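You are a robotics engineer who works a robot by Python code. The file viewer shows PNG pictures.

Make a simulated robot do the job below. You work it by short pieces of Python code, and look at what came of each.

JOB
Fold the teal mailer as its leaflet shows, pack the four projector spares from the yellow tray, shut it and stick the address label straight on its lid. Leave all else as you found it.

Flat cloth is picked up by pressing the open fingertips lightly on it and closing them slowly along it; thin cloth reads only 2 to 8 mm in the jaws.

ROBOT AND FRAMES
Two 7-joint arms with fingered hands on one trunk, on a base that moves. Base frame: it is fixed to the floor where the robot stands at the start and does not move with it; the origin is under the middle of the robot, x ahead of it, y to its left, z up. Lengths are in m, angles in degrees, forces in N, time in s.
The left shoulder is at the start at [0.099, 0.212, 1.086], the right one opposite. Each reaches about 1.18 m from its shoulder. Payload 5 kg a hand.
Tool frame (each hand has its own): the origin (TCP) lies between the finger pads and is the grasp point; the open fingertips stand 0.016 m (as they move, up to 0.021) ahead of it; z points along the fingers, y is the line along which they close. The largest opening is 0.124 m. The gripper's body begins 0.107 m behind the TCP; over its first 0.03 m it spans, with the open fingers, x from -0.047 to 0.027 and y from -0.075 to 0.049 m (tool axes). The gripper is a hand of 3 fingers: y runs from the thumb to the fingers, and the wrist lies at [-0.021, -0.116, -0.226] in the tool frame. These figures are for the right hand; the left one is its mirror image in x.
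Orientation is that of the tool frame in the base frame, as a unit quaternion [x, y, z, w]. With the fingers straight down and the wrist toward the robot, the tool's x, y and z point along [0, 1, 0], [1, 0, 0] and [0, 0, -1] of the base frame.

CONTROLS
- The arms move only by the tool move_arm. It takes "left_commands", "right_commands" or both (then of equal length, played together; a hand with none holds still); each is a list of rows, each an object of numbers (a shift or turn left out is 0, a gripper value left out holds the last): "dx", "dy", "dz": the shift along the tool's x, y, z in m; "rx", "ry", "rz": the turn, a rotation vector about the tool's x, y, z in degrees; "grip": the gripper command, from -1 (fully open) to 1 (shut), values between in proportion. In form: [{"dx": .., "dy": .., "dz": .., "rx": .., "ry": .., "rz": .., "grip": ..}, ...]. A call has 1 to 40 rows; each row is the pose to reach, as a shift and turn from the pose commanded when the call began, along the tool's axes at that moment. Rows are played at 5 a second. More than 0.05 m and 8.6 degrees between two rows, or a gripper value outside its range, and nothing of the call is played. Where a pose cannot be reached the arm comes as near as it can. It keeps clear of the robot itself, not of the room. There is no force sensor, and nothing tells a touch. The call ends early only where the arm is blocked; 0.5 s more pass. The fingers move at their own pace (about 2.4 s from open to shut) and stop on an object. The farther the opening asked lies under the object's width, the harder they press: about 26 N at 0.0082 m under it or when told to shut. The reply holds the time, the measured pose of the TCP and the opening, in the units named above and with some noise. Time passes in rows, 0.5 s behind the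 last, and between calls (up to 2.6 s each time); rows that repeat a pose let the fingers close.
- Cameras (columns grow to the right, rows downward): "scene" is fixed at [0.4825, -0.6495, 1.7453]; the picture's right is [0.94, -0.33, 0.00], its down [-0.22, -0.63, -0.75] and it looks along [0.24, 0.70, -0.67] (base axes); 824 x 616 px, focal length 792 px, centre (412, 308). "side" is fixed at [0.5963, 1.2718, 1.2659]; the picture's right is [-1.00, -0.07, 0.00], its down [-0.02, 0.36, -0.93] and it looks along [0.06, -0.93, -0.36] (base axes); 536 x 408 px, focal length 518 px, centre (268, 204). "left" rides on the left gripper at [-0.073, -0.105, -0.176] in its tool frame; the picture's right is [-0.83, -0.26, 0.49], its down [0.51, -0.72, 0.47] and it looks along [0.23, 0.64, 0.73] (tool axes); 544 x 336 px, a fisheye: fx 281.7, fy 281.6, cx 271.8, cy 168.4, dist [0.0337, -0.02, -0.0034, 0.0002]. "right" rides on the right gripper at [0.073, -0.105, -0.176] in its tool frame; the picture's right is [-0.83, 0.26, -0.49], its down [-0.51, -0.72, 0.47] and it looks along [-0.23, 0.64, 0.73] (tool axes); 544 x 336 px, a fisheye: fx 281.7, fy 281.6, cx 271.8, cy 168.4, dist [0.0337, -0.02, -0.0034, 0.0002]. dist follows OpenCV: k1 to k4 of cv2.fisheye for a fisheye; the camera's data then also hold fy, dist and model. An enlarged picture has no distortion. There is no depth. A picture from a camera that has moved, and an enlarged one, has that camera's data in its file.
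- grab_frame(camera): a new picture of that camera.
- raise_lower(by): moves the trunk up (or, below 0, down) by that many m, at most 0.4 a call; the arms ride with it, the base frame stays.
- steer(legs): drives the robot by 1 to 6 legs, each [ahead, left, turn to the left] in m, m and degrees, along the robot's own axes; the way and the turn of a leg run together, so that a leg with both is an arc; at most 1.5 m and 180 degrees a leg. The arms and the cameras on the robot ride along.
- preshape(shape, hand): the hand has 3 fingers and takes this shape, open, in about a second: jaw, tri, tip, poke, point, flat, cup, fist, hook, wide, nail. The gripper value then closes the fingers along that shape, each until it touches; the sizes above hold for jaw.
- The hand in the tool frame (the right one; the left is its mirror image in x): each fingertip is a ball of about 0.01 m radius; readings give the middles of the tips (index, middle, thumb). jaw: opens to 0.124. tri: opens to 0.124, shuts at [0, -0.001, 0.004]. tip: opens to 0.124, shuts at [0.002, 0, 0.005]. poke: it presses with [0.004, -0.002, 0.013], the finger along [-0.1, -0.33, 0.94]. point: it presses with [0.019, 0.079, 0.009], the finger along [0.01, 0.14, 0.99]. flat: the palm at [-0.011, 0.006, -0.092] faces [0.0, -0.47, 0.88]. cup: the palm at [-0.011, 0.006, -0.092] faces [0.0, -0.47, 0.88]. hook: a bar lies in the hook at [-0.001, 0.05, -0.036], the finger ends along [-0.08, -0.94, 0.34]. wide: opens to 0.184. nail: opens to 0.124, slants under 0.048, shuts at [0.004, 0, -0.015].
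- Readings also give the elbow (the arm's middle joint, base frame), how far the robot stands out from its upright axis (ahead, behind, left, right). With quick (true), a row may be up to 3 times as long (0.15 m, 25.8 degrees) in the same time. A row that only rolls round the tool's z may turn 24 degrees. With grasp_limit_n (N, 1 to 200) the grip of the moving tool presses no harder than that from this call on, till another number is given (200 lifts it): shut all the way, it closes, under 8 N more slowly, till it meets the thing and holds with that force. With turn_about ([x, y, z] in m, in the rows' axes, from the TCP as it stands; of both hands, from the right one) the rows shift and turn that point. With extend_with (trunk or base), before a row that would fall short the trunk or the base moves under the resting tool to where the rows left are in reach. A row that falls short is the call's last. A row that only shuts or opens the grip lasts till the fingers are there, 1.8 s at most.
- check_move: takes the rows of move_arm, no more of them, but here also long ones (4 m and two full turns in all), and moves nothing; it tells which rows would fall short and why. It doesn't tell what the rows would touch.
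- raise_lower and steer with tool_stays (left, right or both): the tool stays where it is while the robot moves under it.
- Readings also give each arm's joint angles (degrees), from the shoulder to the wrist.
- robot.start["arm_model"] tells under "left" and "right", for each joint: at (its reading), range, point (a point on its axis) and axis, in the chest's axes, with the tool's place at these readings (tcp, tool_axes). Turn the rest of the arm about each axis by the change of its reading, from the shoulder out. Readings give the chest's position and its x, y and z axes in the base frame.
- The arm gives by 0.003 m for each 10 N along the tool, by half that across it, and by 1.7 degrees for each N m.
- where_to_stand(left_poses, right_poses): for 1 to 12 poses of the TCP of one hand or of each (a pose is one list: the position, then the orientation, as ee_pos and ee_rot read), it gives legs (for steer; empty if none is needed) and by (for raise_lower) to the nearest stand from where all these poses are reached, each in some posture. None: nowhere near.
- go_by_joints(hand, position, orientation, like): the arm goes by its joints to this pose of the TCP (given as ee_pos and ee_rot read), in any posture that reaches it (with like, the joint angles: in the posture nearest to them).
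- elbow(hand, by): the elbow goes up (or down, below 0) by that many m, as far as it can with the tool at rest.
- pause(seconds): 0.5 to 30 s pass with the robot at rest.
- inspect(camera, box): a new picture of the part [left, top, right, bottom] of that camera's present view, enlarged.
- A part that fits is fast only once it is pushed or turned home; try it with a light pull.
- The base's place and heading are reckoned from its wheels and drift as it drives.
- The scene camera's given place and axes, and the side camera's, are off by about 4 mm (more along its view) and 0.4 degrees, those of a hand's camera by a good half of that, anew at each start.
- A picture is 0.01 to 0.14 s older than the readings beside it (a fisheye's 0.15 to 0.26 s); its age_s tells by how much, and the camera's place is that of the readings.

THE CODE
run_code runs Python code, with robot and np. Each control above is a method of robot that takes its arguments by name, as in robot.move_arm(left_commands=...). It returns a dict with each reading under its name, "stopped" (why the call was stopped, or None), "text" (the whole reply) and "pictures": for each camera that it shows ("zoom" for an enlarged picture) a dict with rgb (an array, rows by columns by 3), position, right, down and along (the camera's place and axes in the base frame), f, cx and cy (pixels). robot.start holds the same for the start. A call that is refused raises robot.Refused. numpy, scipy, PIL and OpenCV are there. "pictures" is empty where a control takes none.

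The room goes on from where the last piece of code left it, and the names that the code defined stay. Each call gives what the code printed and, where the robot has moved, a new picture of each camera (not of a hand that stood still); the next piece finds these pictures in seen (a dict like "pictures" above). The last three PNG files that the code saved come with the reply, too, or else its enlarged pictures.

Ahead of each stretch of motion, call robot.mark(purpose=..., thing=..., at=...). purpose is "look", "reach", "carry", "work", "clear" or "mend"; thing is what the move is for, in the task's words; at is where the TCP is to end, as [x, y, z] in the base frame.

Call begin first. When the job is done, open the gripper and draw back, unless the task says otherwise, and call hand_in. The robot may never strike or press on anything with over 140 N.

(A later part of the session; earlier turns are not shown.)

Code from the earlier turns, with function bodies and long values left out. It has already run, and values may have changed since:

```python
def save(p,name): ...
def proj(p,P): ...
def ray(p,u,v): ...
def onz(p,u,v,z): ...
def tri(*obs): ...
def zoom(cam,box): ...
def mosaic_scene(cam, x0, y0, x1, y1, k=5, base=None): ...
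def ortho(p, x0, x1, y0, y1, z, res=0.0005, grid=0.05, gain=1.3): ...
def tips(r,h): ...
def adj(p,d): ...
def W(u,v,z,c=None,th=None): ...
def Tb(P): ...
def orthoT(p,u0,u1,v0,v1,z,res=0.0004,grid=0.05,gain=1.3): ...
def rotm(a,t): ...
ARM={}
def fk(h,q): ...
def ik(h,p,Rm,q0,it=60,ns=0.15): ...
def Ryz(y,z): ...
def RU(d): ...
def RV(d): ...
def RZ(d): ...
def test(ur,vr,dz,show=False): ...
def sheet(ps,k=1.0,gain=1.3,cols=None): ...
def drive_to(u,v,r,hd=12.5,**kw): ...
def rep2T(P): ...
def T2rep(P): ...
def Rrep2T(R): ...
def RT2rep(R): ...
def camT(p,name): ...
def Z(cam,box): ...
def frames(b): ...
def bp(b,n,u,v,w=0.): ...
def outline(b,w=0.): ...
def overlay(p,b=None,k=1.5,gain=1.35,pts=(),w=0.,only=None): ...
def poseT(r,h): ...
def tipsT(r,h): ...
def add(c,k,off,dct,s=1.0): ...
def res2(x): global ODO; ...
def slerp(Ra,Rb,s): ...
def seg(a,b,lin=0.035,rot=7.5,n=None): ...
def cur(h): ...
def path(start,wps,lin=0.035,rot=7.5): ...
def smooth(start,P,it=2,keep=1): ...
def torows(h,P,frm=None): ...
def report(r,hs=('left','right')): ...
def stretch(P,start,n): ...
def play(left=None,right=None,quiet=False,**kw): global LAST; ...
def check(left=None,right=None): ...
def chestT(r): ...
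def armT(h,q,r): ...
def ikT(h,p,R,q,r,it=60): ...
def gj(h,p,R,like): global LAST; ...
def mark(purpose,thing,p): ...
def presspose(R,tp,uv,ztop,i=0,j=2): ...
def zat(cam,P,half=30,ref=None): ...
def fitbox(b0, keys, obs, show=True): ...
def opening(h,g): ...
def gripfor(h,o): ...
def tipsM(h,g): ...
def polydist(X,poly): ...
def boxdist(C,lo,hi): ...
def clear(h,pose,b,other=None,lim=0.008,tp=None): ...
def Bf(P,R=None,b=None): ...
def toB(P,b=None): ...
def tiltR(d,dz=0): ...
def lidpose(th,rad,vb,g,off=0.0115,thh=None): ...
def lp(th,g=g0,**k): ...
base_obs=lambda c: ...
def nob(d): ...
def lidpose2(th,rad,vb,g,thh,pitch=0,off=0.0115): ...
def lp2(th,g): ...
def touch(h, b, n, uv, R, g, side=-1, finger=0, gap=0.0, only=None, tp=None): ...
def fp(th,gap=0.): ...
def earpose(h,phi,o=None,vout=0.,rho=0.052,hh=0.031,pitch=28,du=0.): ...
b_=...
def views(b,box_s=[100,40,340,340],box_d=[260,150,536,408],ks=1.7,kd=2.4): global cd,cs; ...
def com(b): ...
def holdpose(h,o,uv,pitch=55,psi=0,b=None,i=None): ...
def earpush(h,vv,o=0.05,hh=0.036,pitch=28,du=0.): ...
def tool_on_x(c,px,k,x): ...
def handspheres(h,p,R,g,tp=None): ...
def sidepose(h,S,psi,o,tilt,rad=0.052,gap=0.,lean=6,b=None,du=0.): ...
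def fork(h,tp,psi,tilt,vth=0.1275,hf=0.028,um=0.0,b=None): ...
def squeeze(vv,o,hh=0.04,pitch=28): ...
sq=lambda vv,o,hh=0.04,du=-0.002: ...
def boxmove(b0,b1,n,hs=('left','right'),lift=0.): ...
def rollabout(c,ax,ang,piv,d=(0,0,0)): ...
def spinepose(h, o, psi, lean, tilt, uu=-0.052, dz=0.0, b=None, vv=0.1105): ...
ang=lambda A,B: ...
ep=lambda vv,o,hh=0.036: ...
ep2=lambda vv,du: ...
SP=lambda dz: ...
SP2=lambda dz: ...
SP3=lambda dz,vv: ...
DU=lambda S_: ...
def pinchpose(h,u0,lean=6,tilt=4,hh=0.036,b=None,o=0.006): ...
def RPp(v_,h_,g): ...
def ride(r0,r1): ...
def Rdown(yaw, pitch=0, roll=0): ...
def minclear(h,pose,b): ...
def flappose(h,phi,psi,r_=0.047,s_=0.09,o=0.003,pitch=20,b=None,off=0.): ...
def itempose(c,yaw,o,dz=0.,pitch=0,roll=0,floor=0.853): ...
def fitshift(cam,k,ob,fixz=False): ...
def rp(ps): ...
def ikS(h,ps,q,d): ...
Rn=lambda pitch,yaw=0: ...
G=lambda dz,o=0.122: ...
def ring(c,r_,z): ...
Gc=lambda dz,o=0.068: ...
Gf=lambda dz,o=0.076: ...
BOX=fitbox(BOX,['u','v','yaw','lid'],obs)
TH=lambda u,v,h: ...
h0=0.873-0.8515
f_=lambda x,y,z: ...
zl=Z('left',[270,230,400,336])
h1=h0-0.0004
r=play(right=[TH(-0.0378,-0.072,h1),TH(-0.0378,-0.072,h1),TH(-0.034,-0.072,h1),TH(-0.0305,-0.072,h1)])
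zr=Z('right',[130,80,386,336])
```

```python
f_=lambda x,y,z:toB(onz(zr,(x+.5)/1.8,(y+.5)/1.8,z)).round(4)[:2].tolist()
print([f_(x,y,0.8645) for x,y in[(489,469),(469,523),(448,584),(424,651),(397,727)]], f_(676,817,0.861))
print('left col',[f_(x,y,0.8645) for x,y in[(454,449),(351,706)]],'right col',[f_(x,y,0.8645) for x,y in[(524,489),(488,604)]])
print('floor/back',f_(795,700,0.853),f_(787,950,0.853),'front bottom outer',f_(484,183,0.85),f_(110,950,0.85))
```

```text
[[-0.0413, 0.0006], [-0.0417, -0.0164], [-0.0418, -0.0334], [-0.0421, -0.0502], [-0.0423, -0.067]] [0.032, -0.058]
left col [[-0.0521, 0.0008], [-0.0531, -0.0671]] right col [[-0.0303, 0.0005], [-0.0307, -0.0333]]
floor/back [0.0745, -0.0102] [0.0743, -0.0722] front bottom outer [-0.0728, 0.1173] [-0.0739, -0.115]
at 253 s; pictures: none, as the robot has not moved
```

```python
def tuckpose(th,pitch,r_=0.048,o=0.003,v=0.0,b=None,off=0.):
    b=dict(b or BOX,tuck=th); R=Rdown(b['yaw'],pitch); P=bp(b,'tuck',0.292+r_,v); return (P-R@[-0.002,-off,0.004],R,gripfor('right',o))
def tuckpush(th,pitch,r_=0.048,o=0.024,v=0.0,b=None):
    b=dict(b or BOX,tuck=th); R=Rdown(b['yaw'],pitch); P=bp(b,'tuck',0.292+r_,v,-0.0115); g=gripfor('right',o); return (P-R@[-0.002,o/2+0.009,0.005],R,g)
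c=cur('right'); g40=gripfor('right',0.036)
T0=tuckpose(0,16,o=0.036)
up1=(c[0]+[0.001,0.002,0.012],c[1],c[2],0.012)
WR=[up1,(c[0]+[0.0,0.005,0.085],c[1],g40,0.035),(Bf([-0.01,0,0.23]),slerp(c[1],T0[1],0.6),g40,0.04),(T0[0]+[-0.035,0,0.045],T0[1],g40,0.035),(T0[0]+[-0.008,0,0.04],T0[1],g40,0.02),T0+(0.018,)]
P=smooth(c,path(c,WR),it=1); print(len(P),[(i,x) for i,x in enumerate([clear('right',ps,BOX,lim=0.008,other=cur('left')) for ps in P]) if x and i>1])
F1=[tuckpose(th,p_,o=0.0005) for th,p_ in[(8,19),(16,22),(24,26),(32,31),(40,37),(48,44.5),(56,52),(63,59),(70,66)]]
F2=[tuckpush(th,p_) for th,p_ in[(72,67),(80,68),(90,69),(100,70),(110,70)]]
for ps,th in zip(F1+F2,[8,16,24,32,40,48,56,63,70,72,80,90,100,110]): print(th,toB(ps[0]).round(3),clear('right',ps,dict(BOX,tuck=th),lim=0.006,other=cur('left')))
print(robot.check_move(right_commands=torows('right',P+F1+F2))['text'])
cc,Rcc=chestT(r); q=np.radians(r['right_joint angles'])
for ps in (P+F1+F2)[::2]:
    q,e,mg,_=ik('right',Rcc.T@(ps[0]-cc),Rcc.T@ps[1],q,it=30); print(round(e*1000),round(mg),np.degrees(q).round().astype(int).tolist())
print(np.degrees(ARM['right']['lo']).round(),np.degrees(ARM['right']['hi']).round())
```

```text
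23 []
8 [0.082 0.002 0.269] {'thumbtip-tuck': -3, 'middletip-tuck': -2, 'indextip-tuck': -2, 'index-tuck': -1, 'middle-tuck': 5}
16 [0.076 0.002 0.268] {'thumbtip-tuck': -2, 'indextip-tuck': -2, 'middletip-tuck': -2, 'index-tuck': 1}
24 [0.069 0.002 0.266] {'thumbtip-tuck': -2, 'indextip-tuck': -2, 'middletip-tuck': -2, 'index-tuck': 2}
32 [0.062 0.002 0.263] {'thumbtip-tuck': -2, 'indextip-tuck': -2, 'middletip-tuck': -2, 'index-tuck': 3}
40 [0.056 0.002 0.259] {'thumbtip-tuck': -2, 'middletip-tuck': -2, 'indextip-tuck': -2, 'index-tuck': 3}
48 [0.051 0.002 0.254] {'indextip-tuck': -2, 'middletip-tuck': -2, 'thumbtip-tuck': -2, 'index-tuck': 3}
56 [0.046 0.002 0.249] {'indextip-tuck': -2, 'middletip-tuck': -2, 'thumbtip-tuck': -2, 'index-tuck': 4}
63 [0.043 0.002 0.244] {'indextip-tuck': -2, 'middletip-tuck': -2, 'thumbtip-tuck': -2, 'index-tuck': 4}
70 [0.04  0.002 0.238] {'indextip-tuck': -2, 'middletip-tuck': -2, 'thumbtip-tuck': -2, 'index-tuck': 4}
72 [0.034 0.002 0.228] {'middletip-tuck': 0, 'indextip-tuck': 0, 'index-tuck': 6}
80 [0.031 0.002 0.222] {'indextip-tuck': 0, 'middletip-tuck': 0}
90 [0.028 0.002 0.214] {'indextip-tuck': 0, 'middletip-tuck': 0}
100 [0.027 0.002 0.205] {'indextip-tuck': 0, 'middletip-tuck': 0}
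110 [0.026 0.002 0.197] {'indextip-tuck': 0, 'middletip-tuck': 0, 'middlenail-tuck': 5}
every row is in reach
right fingertips at the last pose, as now bent (base frame): [[0.648, 0.317, 1.108], [0.653, 0.292, 1.107], [0.605, 0.3, 0.985]]
0 43 [71, 35, -63, 101, 84, -62, -37]
0 42 [74, 36, -63, 102, 85, -64, -35]
0 39 [77, 36, -62, 105, 86, -65, -30]
0 34 [79, 39, -62, 110, 77, -61, -14]
0 28 [80, 40, -63, 116, 65, -61, 6]
0 24 [82, 40, -64, 120, 53, -65, 26]
0 21 [86, 39, -66, 123, 44, -72, 43]
0 21 [93, 36, -70, 123, 38, -81, 59]
0 24 [102, 33, -77, 120, 37, -89, 75]
0 25 [109, 31, -83, 115, 39, -90, 83]
0 28 [110, 31, -86, 113, 38, -87, 83]
0 29 [108, 30, -87, 112, 36, -86, 84]
0 27 [106, 31, -88, 117, 28, -88, 87]
0 22 [100, 32, -87, 122, 13, -92, 88]
0 19 [87, 31, -83, 125, -11, -93, 83]
0 20 [70, 30, -75, 124, -38, -85, 78]
0 23 [57, 28, -67, 121, -54, -76, 77]
0 24 [50, 25, -62, 120, -61, -70, 76]
0 25 [45, 24, -58, 119, -66, -65, 77]
[ -66.  -23. -147.    2. -164. -115. -172.] [170. 147. 147. 144. 164. 115. 172.]
at 253 s; pictures: scene, side
```

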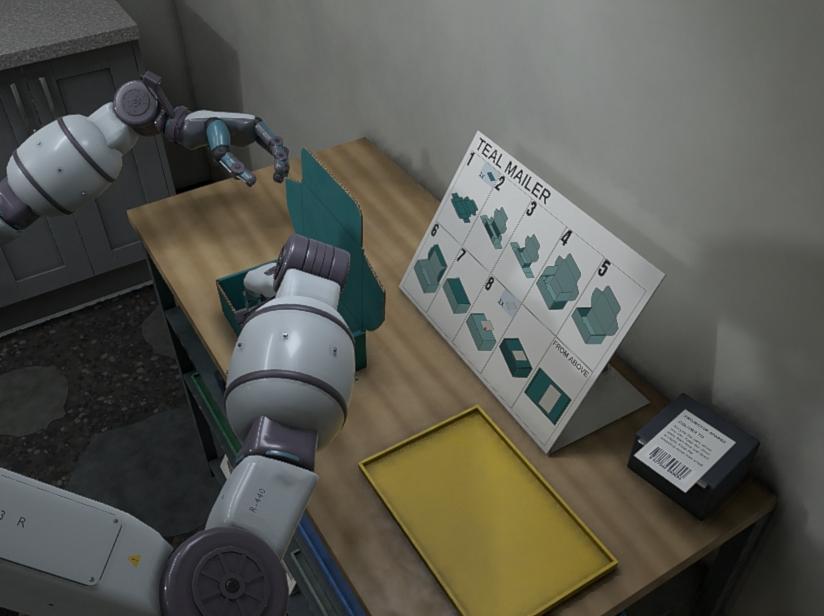

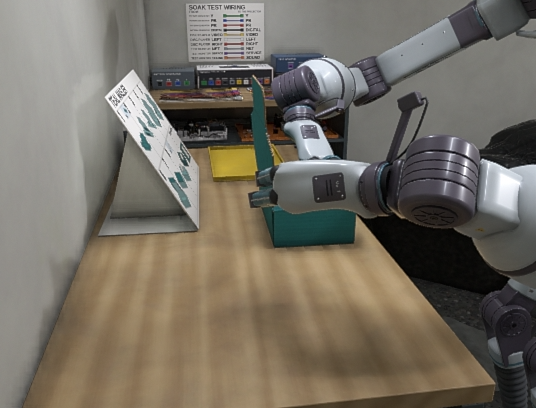

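```python
T0=tuckpose(0,11,o=0.036)
WR=[up1,(c[0]+[0.0,0.005,0.085],c[1],g40,0.035),(Bf([-0.01,0,0.23]),slerp(c[1],T0[1],0.6),g40,0.04),(T0[0]+[-0.035,0,0.045],T0[1],g40,0.035),(T0[0]+[-0.008,0,0.04],T0[1],g40,0.02),T0+(0.018,)]
P=smooth(c,path(c,WR),it=1); P[0]=(c[0]+[0,0,0.010],c[1],c[2]); bad=[(i,x) for i,x in enumerate([clear('right',ps,BOX,lim=0.007,other=cur('left')) for ps in P]) if x and i>1]; print(bad)
F1=[tuckpose(th,p_,o=0.0005) for th,p_ in[(8,14),(16,19),(24,24.5),(32,30.5),(40,37),(48,44.5),(56,52),(63,59),(70,66)]]
ck=robot.check_move(right_commands=torows('right',P+F1+F2))['text'][:200]; print(ck); assert 'every row' in ck and not bad
mark('clear','remote',P[3][0]); r=play(right=P[:4],quiet=True)
mark('reach',"the lid's tuck",T0[0]); r=play(right=P[4:]); print(r['right_fingertips'],toB(tipsT(r,'right')).round(4))
zs=Z('side',[200,20,400,250]); cs=Z('scene',[190,110,420,410]); zr=Z('right',[150,100,386,336])
sheet([overlay(zs,BOX,1.7,1.7,pts=list(tipsT(r,'right'))),overlay(zr,BOX,1.5,1.6,only=['tuck','lid'])]).save('a.png'); overlay(cs,BOX,1.6,1.7).save('b.png')
```

```text
[]
every row is in reach
right fingertips at the last pose, as now bent (base frame): [[0.648, 0.317, 1.108], [0.653, 0.292, 1.107], [0.605, 0.3, 0.985]]
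left at [0.0444 0.0351 1.0155] err mm [-0.9  0.2  0.4] deg [0. 0. 0.] w 0.0347 q [36, 32, 3, 99, 83, -61, 33]
right at [ 0.0616 -0.1976  1.1213] err mm [1.3 3.  0.6] deg [0.  0.1 0.1] w 0.0367 q [87, 24, -60, 110, 28, -98, 63]
t 258.3 chest [-0.656 -0.228  1.314]
[[0.0079, 0.028, 0.005], [-0.0167, 0.0286, 0.005], [0.0004, -0.0297, 0.0032]] [[ 0.1192  0.013   0.2702]
 [ 0.1198 -0.0116  0.2703]
 [ 0.0622  0.0054  0.261 ]]
at 258 s; pictures: scene, right, side, a.png, b.png
```

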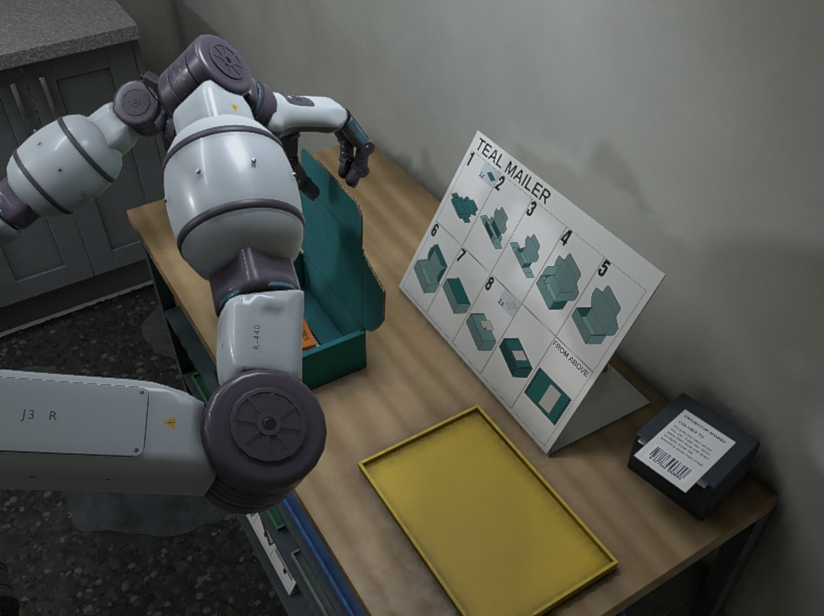

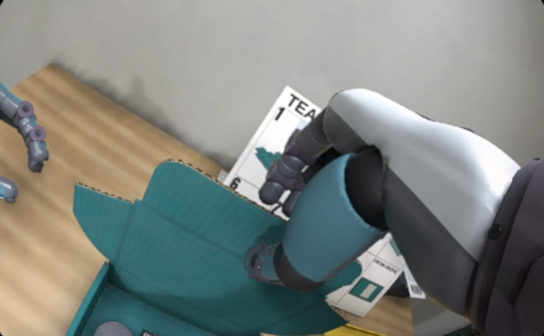

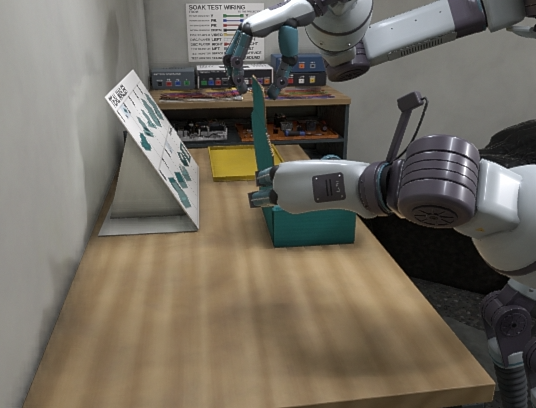

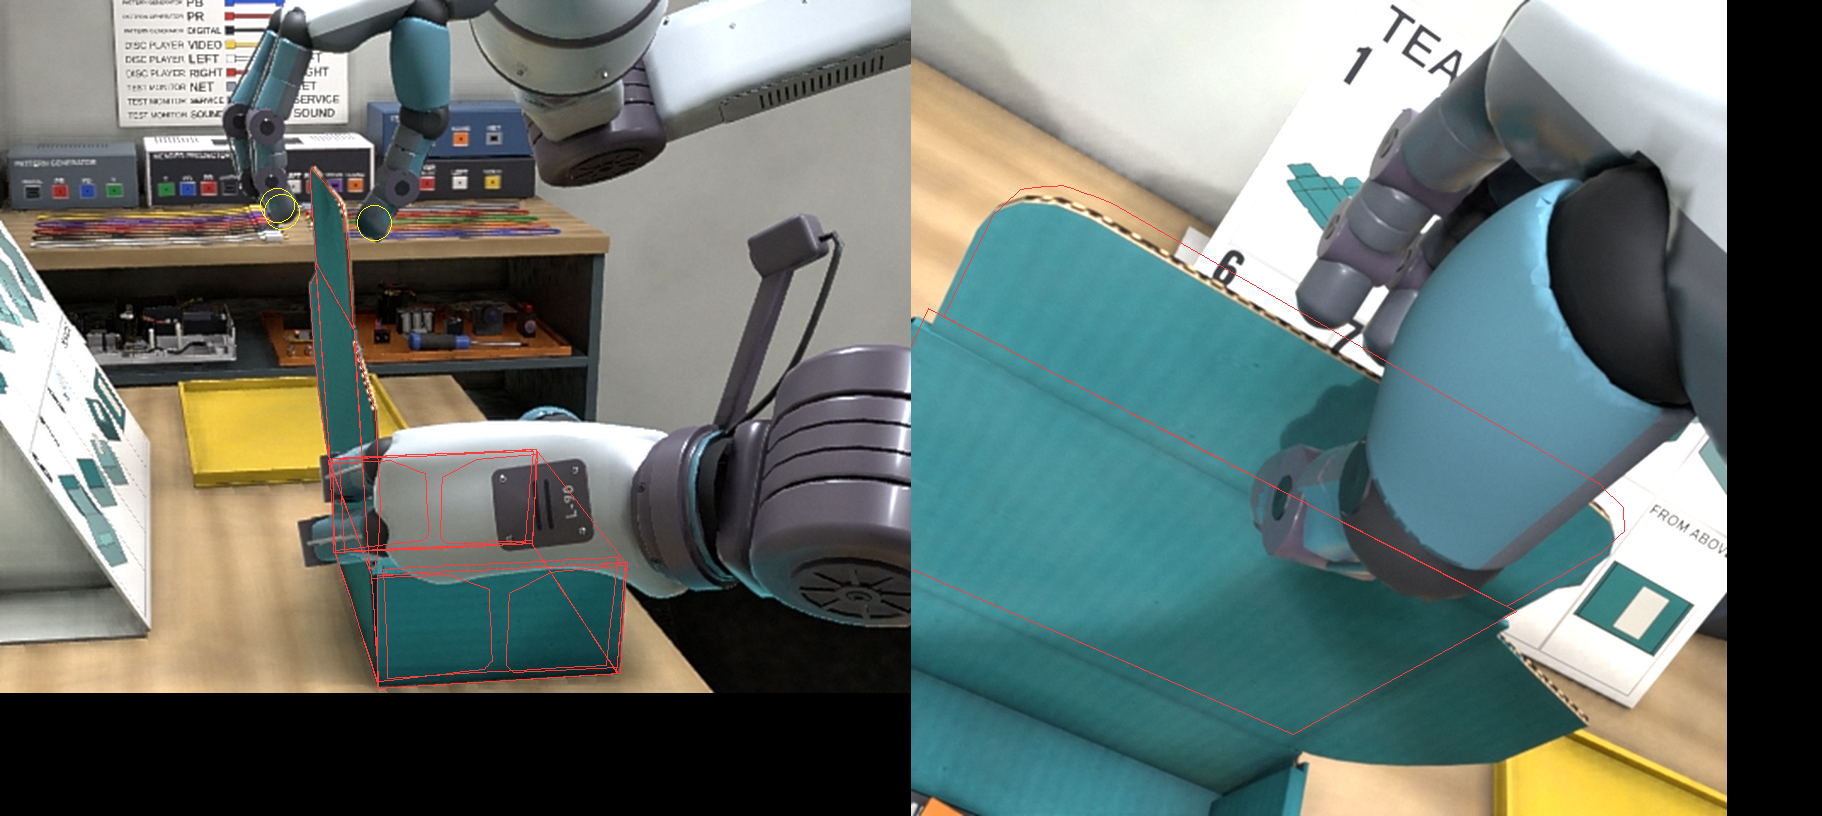

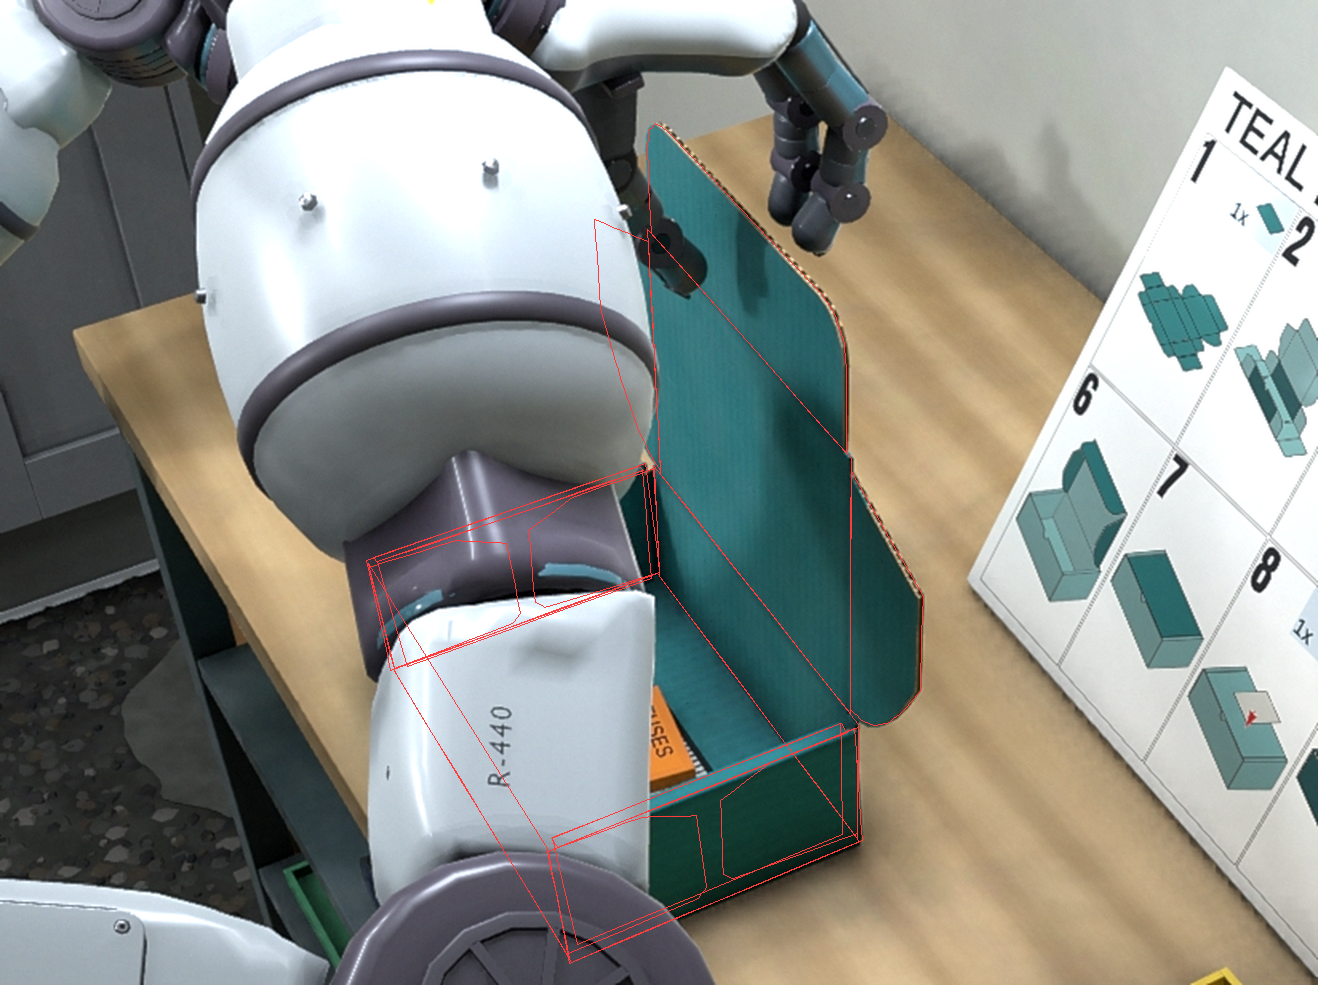

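```python
sh=np.array([-0.002,0,0])
F1=[(p+sh,R,g) for p,R,g in [tuckpose(th,p_,o=0.0005) for th,p_ in[(8,14),(16,19),(24,24.5),(32,30.5),(40,37),(48,44.5),(56,52),(63,59),(70,66)]]]
c=cur('right'); mark('work',"the lid's tuck",F1[-1][0])
r=play(right=[(c[0]+sh,c[1],F1[0][2])]*2,grasp_limit_n=10,quiet=True); print(r['right_width'],r['right_fingertips'])
assert r['right_width']<0.008
r=play(right=F1); print(r['right_fingertips'],toB(tipsT(r,'right')).round(4))
b_=dict(BOX,tuck=70)
zs=Z('side',[200,20,400,250]); cs=Z('scene',[190,110,420,410]); zl=Z('left',[230,60,506,336])
sheet([overlay(zs,b_,1.7,1.7,pts=list(tipsT(r,'right'))),overlay(zl,b_,1.5,1.6,only=['tuck','lid','Dl'])]).save('a.png'); overlay(cs,b_,1.4,1.7).save('b.png')
```

```text
0.021 [[0.0076, 0.0202, 0.0047], [-0.016, 0.0178, 0.0048], [0.001, -0.0209, 0.0038]]
Traceback (most recent call last):
  File "code152", line 5, in <module>
    assert r['right_width']<0.008
           ^^^^^^^^^^^^^^^^^^^^^^
AssertionError
at 260 s; pictures: scene, right, side
```

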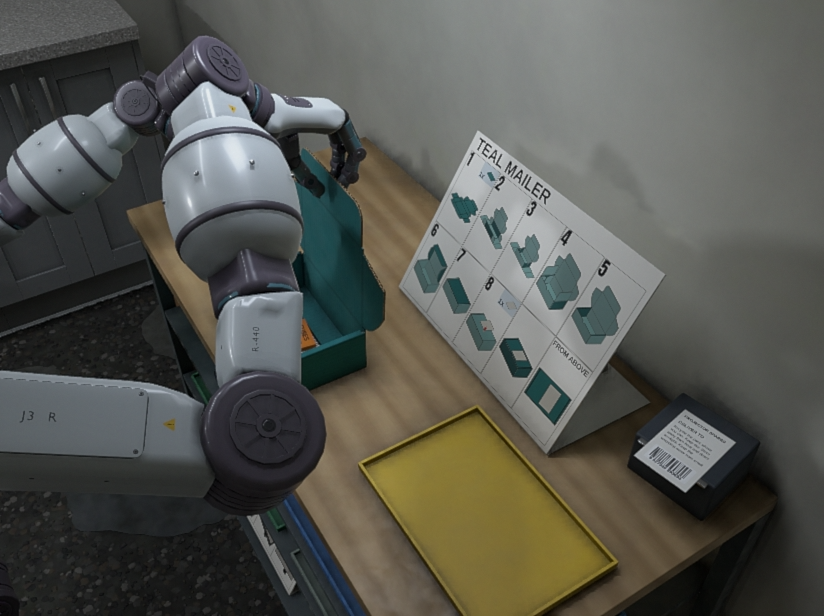

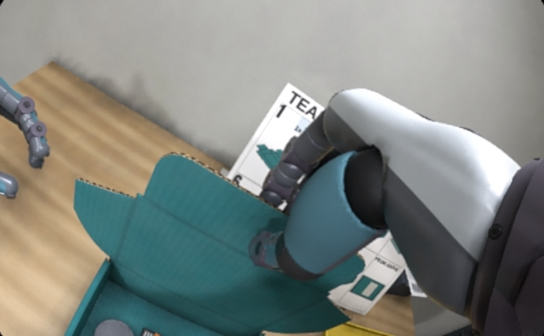

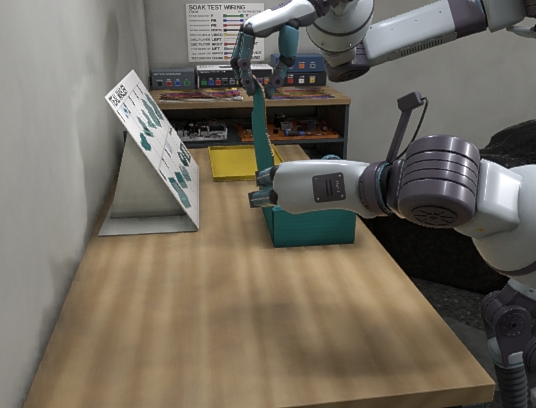

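```python
g=robot.grab_frame(camera='right'); print(g['text'][:900])
zs=Z('side',[220,30,300,110]); overlay(zs,None,1.5,1.7).save('a.png')
```

```text
taken
at 260 s; pictures: a.png
```

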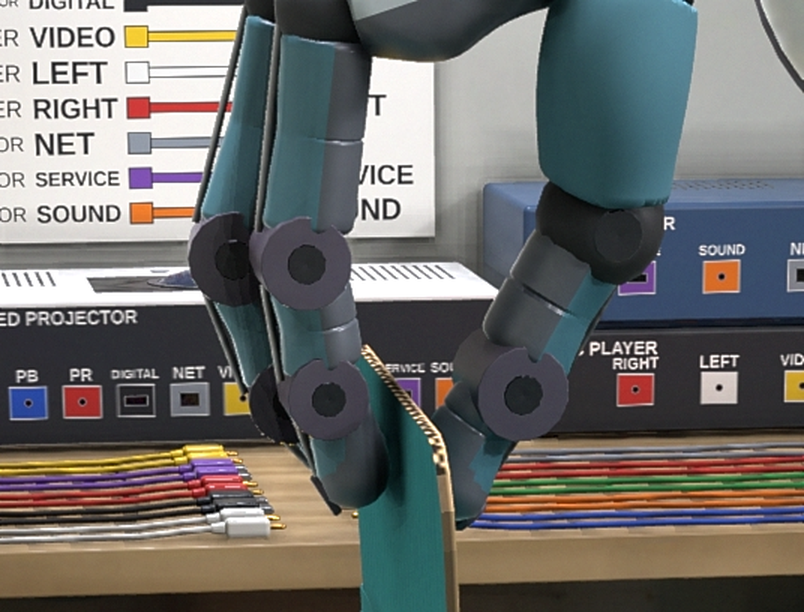

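```python
r=play(right=F1[:2],quiet=True); print(r['right_width'],r['right_fingertips'])
assert r['right_width']<0.008
r=play(right=F1[2:]); print(r['right_fingertips'],toB(tipsT(r,'right')).round(4))
b_=dict(BOX,tuck=70)
zs=Z('side',[200,20,400,250]); cs=Z('scene',[190,110,420,410]); zl=Z('left',[230,60,506,336])
sheet([overlay(zs,b_,1.7,1.7,pts=list(tipsT(r,'right'))),overlay(zl,b_,1.5,1.6,only=['tuck','lid','Dl'])]).save('a.png'); overlay(cs,b_,1.4,1.7).save('b.png')
```

```text
0.0021 [[0.0093, 0.0076, 0.004], [-0.015, 0.0069, 0.0051], [0.0001, -0.0114, 0.0033]]
left at [0.0437 0.0351 1.016 ] err mm [-1.5  0.1  0.9] deg [0. 0. 0.] w 0.0347 q [36, 32, 3, 99, 83, -61, 33]
right at [ 0.0076 -0.1994  1.0933] err mm [-0.9  0.2  3.7] deg [-0.1 -0.1  0.2] w 0.0021 q [75, 31, -84, 122, -45, -88, 86]
t 262.6 chest [-0.657 -0.23   1.313]
[[0.0085, 0.0102, 0.0049], [-0.0157, 0.0101, 0.0067], [0.0007, -0.0075, 0.0026]] [[ 0.0455  0.0107  0.2491]
 [ 0.0472 -0.0135  0.2483]
 [ 0.0362  0.0029  0.2339]]
at 263 s; pictures: scene, right, side, a.png, b.png
```

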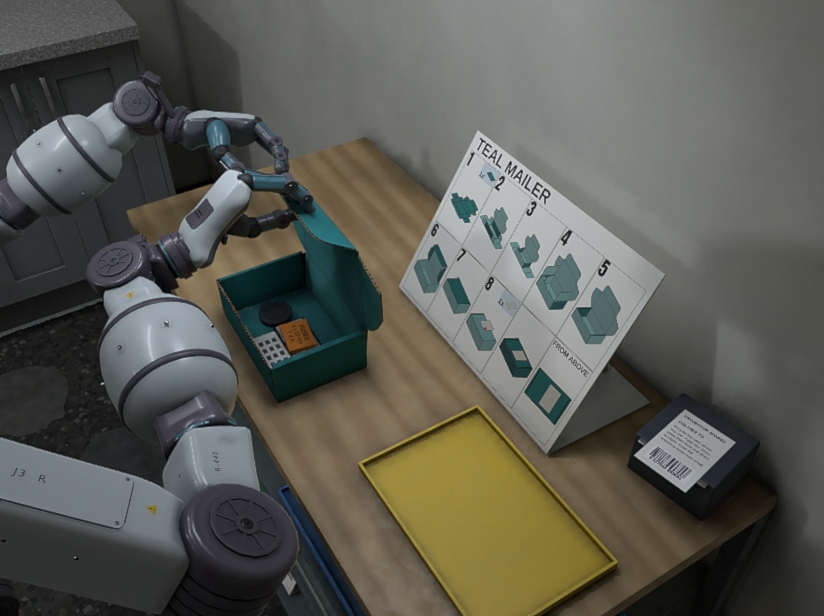

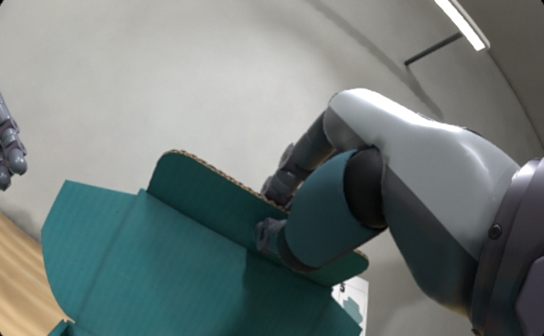

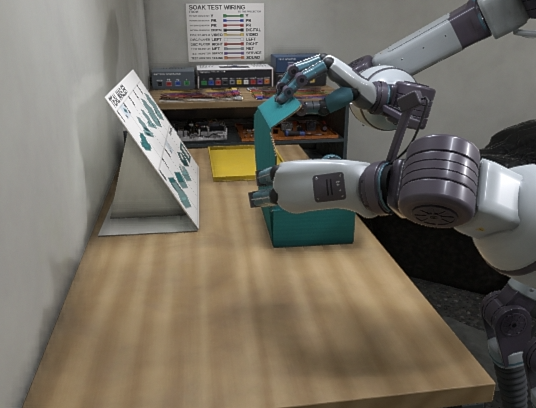

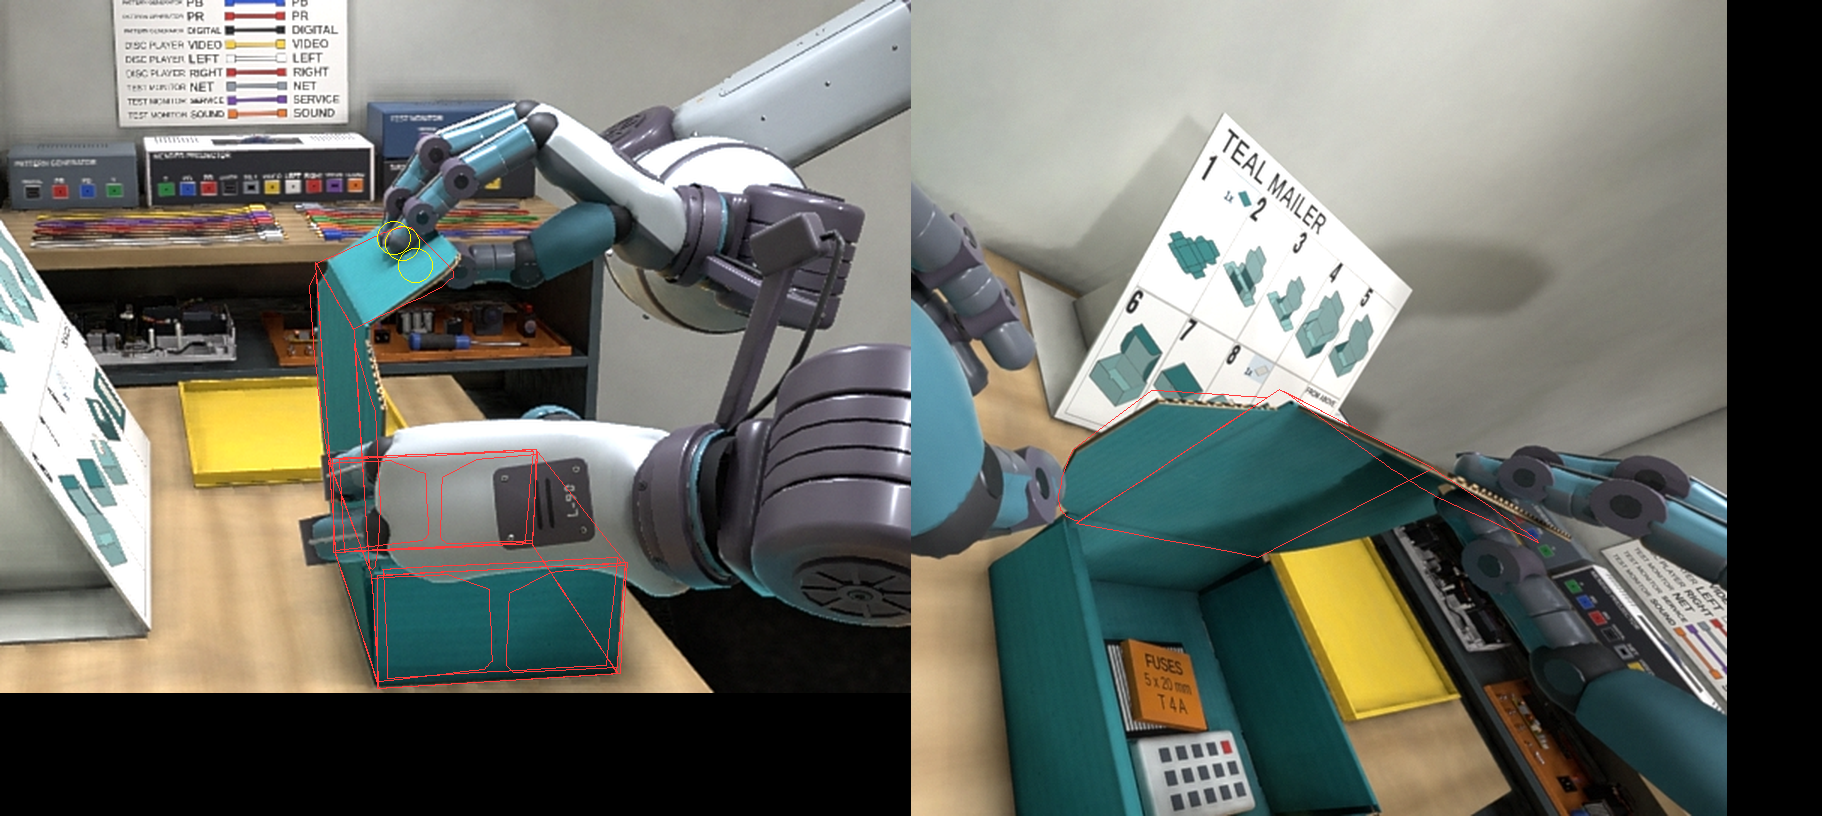

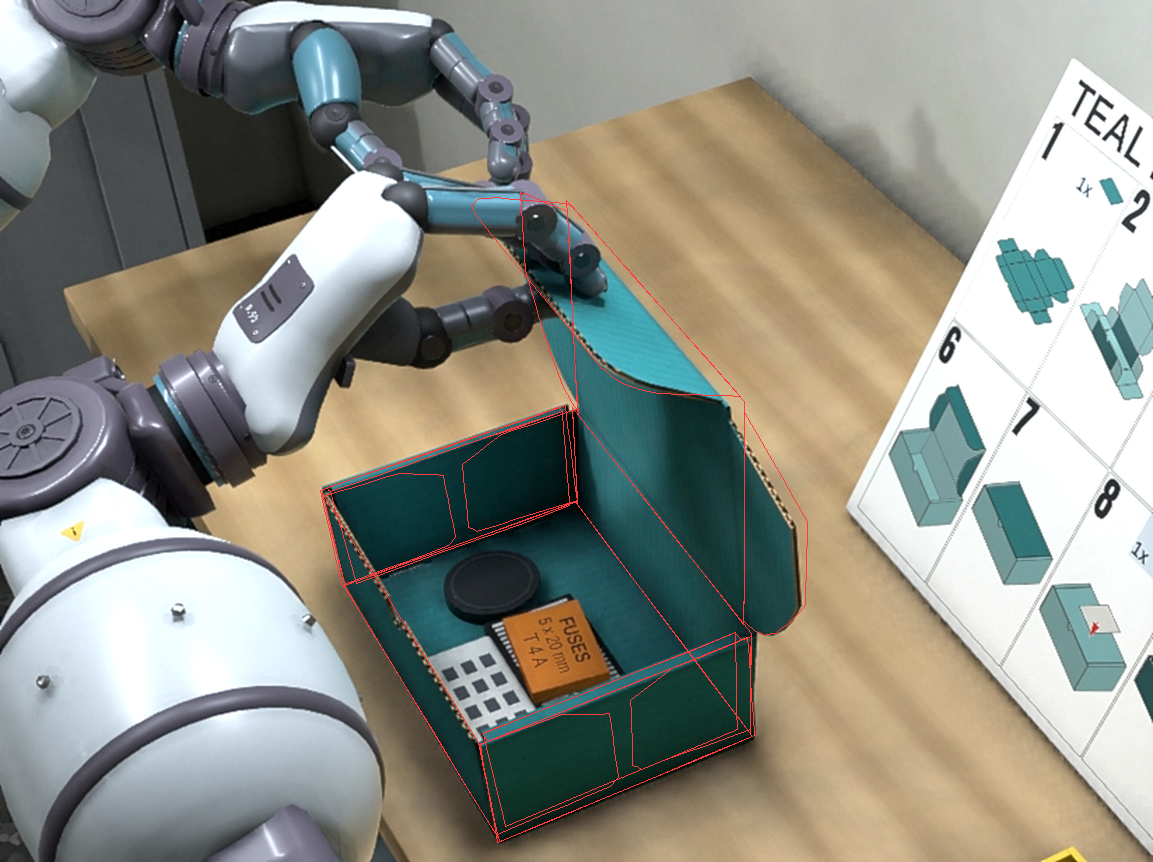

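```python
b2=dict(BOX,lid=2.0)
F2=[tuckpush(th,p_,r_=rr,o=oo,b=b2) for th,p_,rr,oo in[(74,67,0.046,0.010),(80,68,0.045,0.018),(88,69,0.0435,0.022),(97,70,0.042,0.022),(105,70,0.0405,0.022),(111,70,0.0395,0.022)]]
F2=[(p,R,gripfor('right',0.022)) for p,R,g in F2]
mark('work',"the lid's tuck",F2[-1][0])
r=play(right=F2); print(r['right_fingertips'],toB(tipsT(r,'right')).round(4))
b_=dict(b2,tuck=111)
zs=Z('side',[220,60,380,190]); cs=Z('scene',[220,140,420,340]); zl=Z('left',[230,60,506,336])
sheet([overlay(zs,b_,1.7,1.7,pts=list(tipsT(r,'right')),only=['tuck','lid','Dl']),overlay(zl,b_,1.5,1.6,only=['tuck','lid','Dl'])]).save('a.png'); overlay(cs,b_,1.4,1.7).save('b.png')
```

```text
left at [0.0438 0.0352 1.0161] err mm [-1.5  0.2  1. ] deg [ 0.  -0.1  0.1] w 0.0347 q [36, 32, 3, 99, 83, -61, 33]
right at [ 0.     -0.1976  1.0537] err mm [-0.9  1.8  4. ] deg [-0.  -0.3 -0.1] w 0.029 q [72, 31, -88, 118, -54, -88, 90]
t 264.2 chest [-0.656 -0.228  1.313]
[[0.0082, 0.0242, 0.0049], [-0.0154, 0.0247, 0.0044], [-0.0001, -0.0221, 0.0024]] [[ 0.042   0.012   0.2233]
 [ 0.0417 -0.0116  0.224 ]
 [ 0.024   0.0037  0.1806]]
at 265 s; pictures: scene, right, side, a.png, b.png
```

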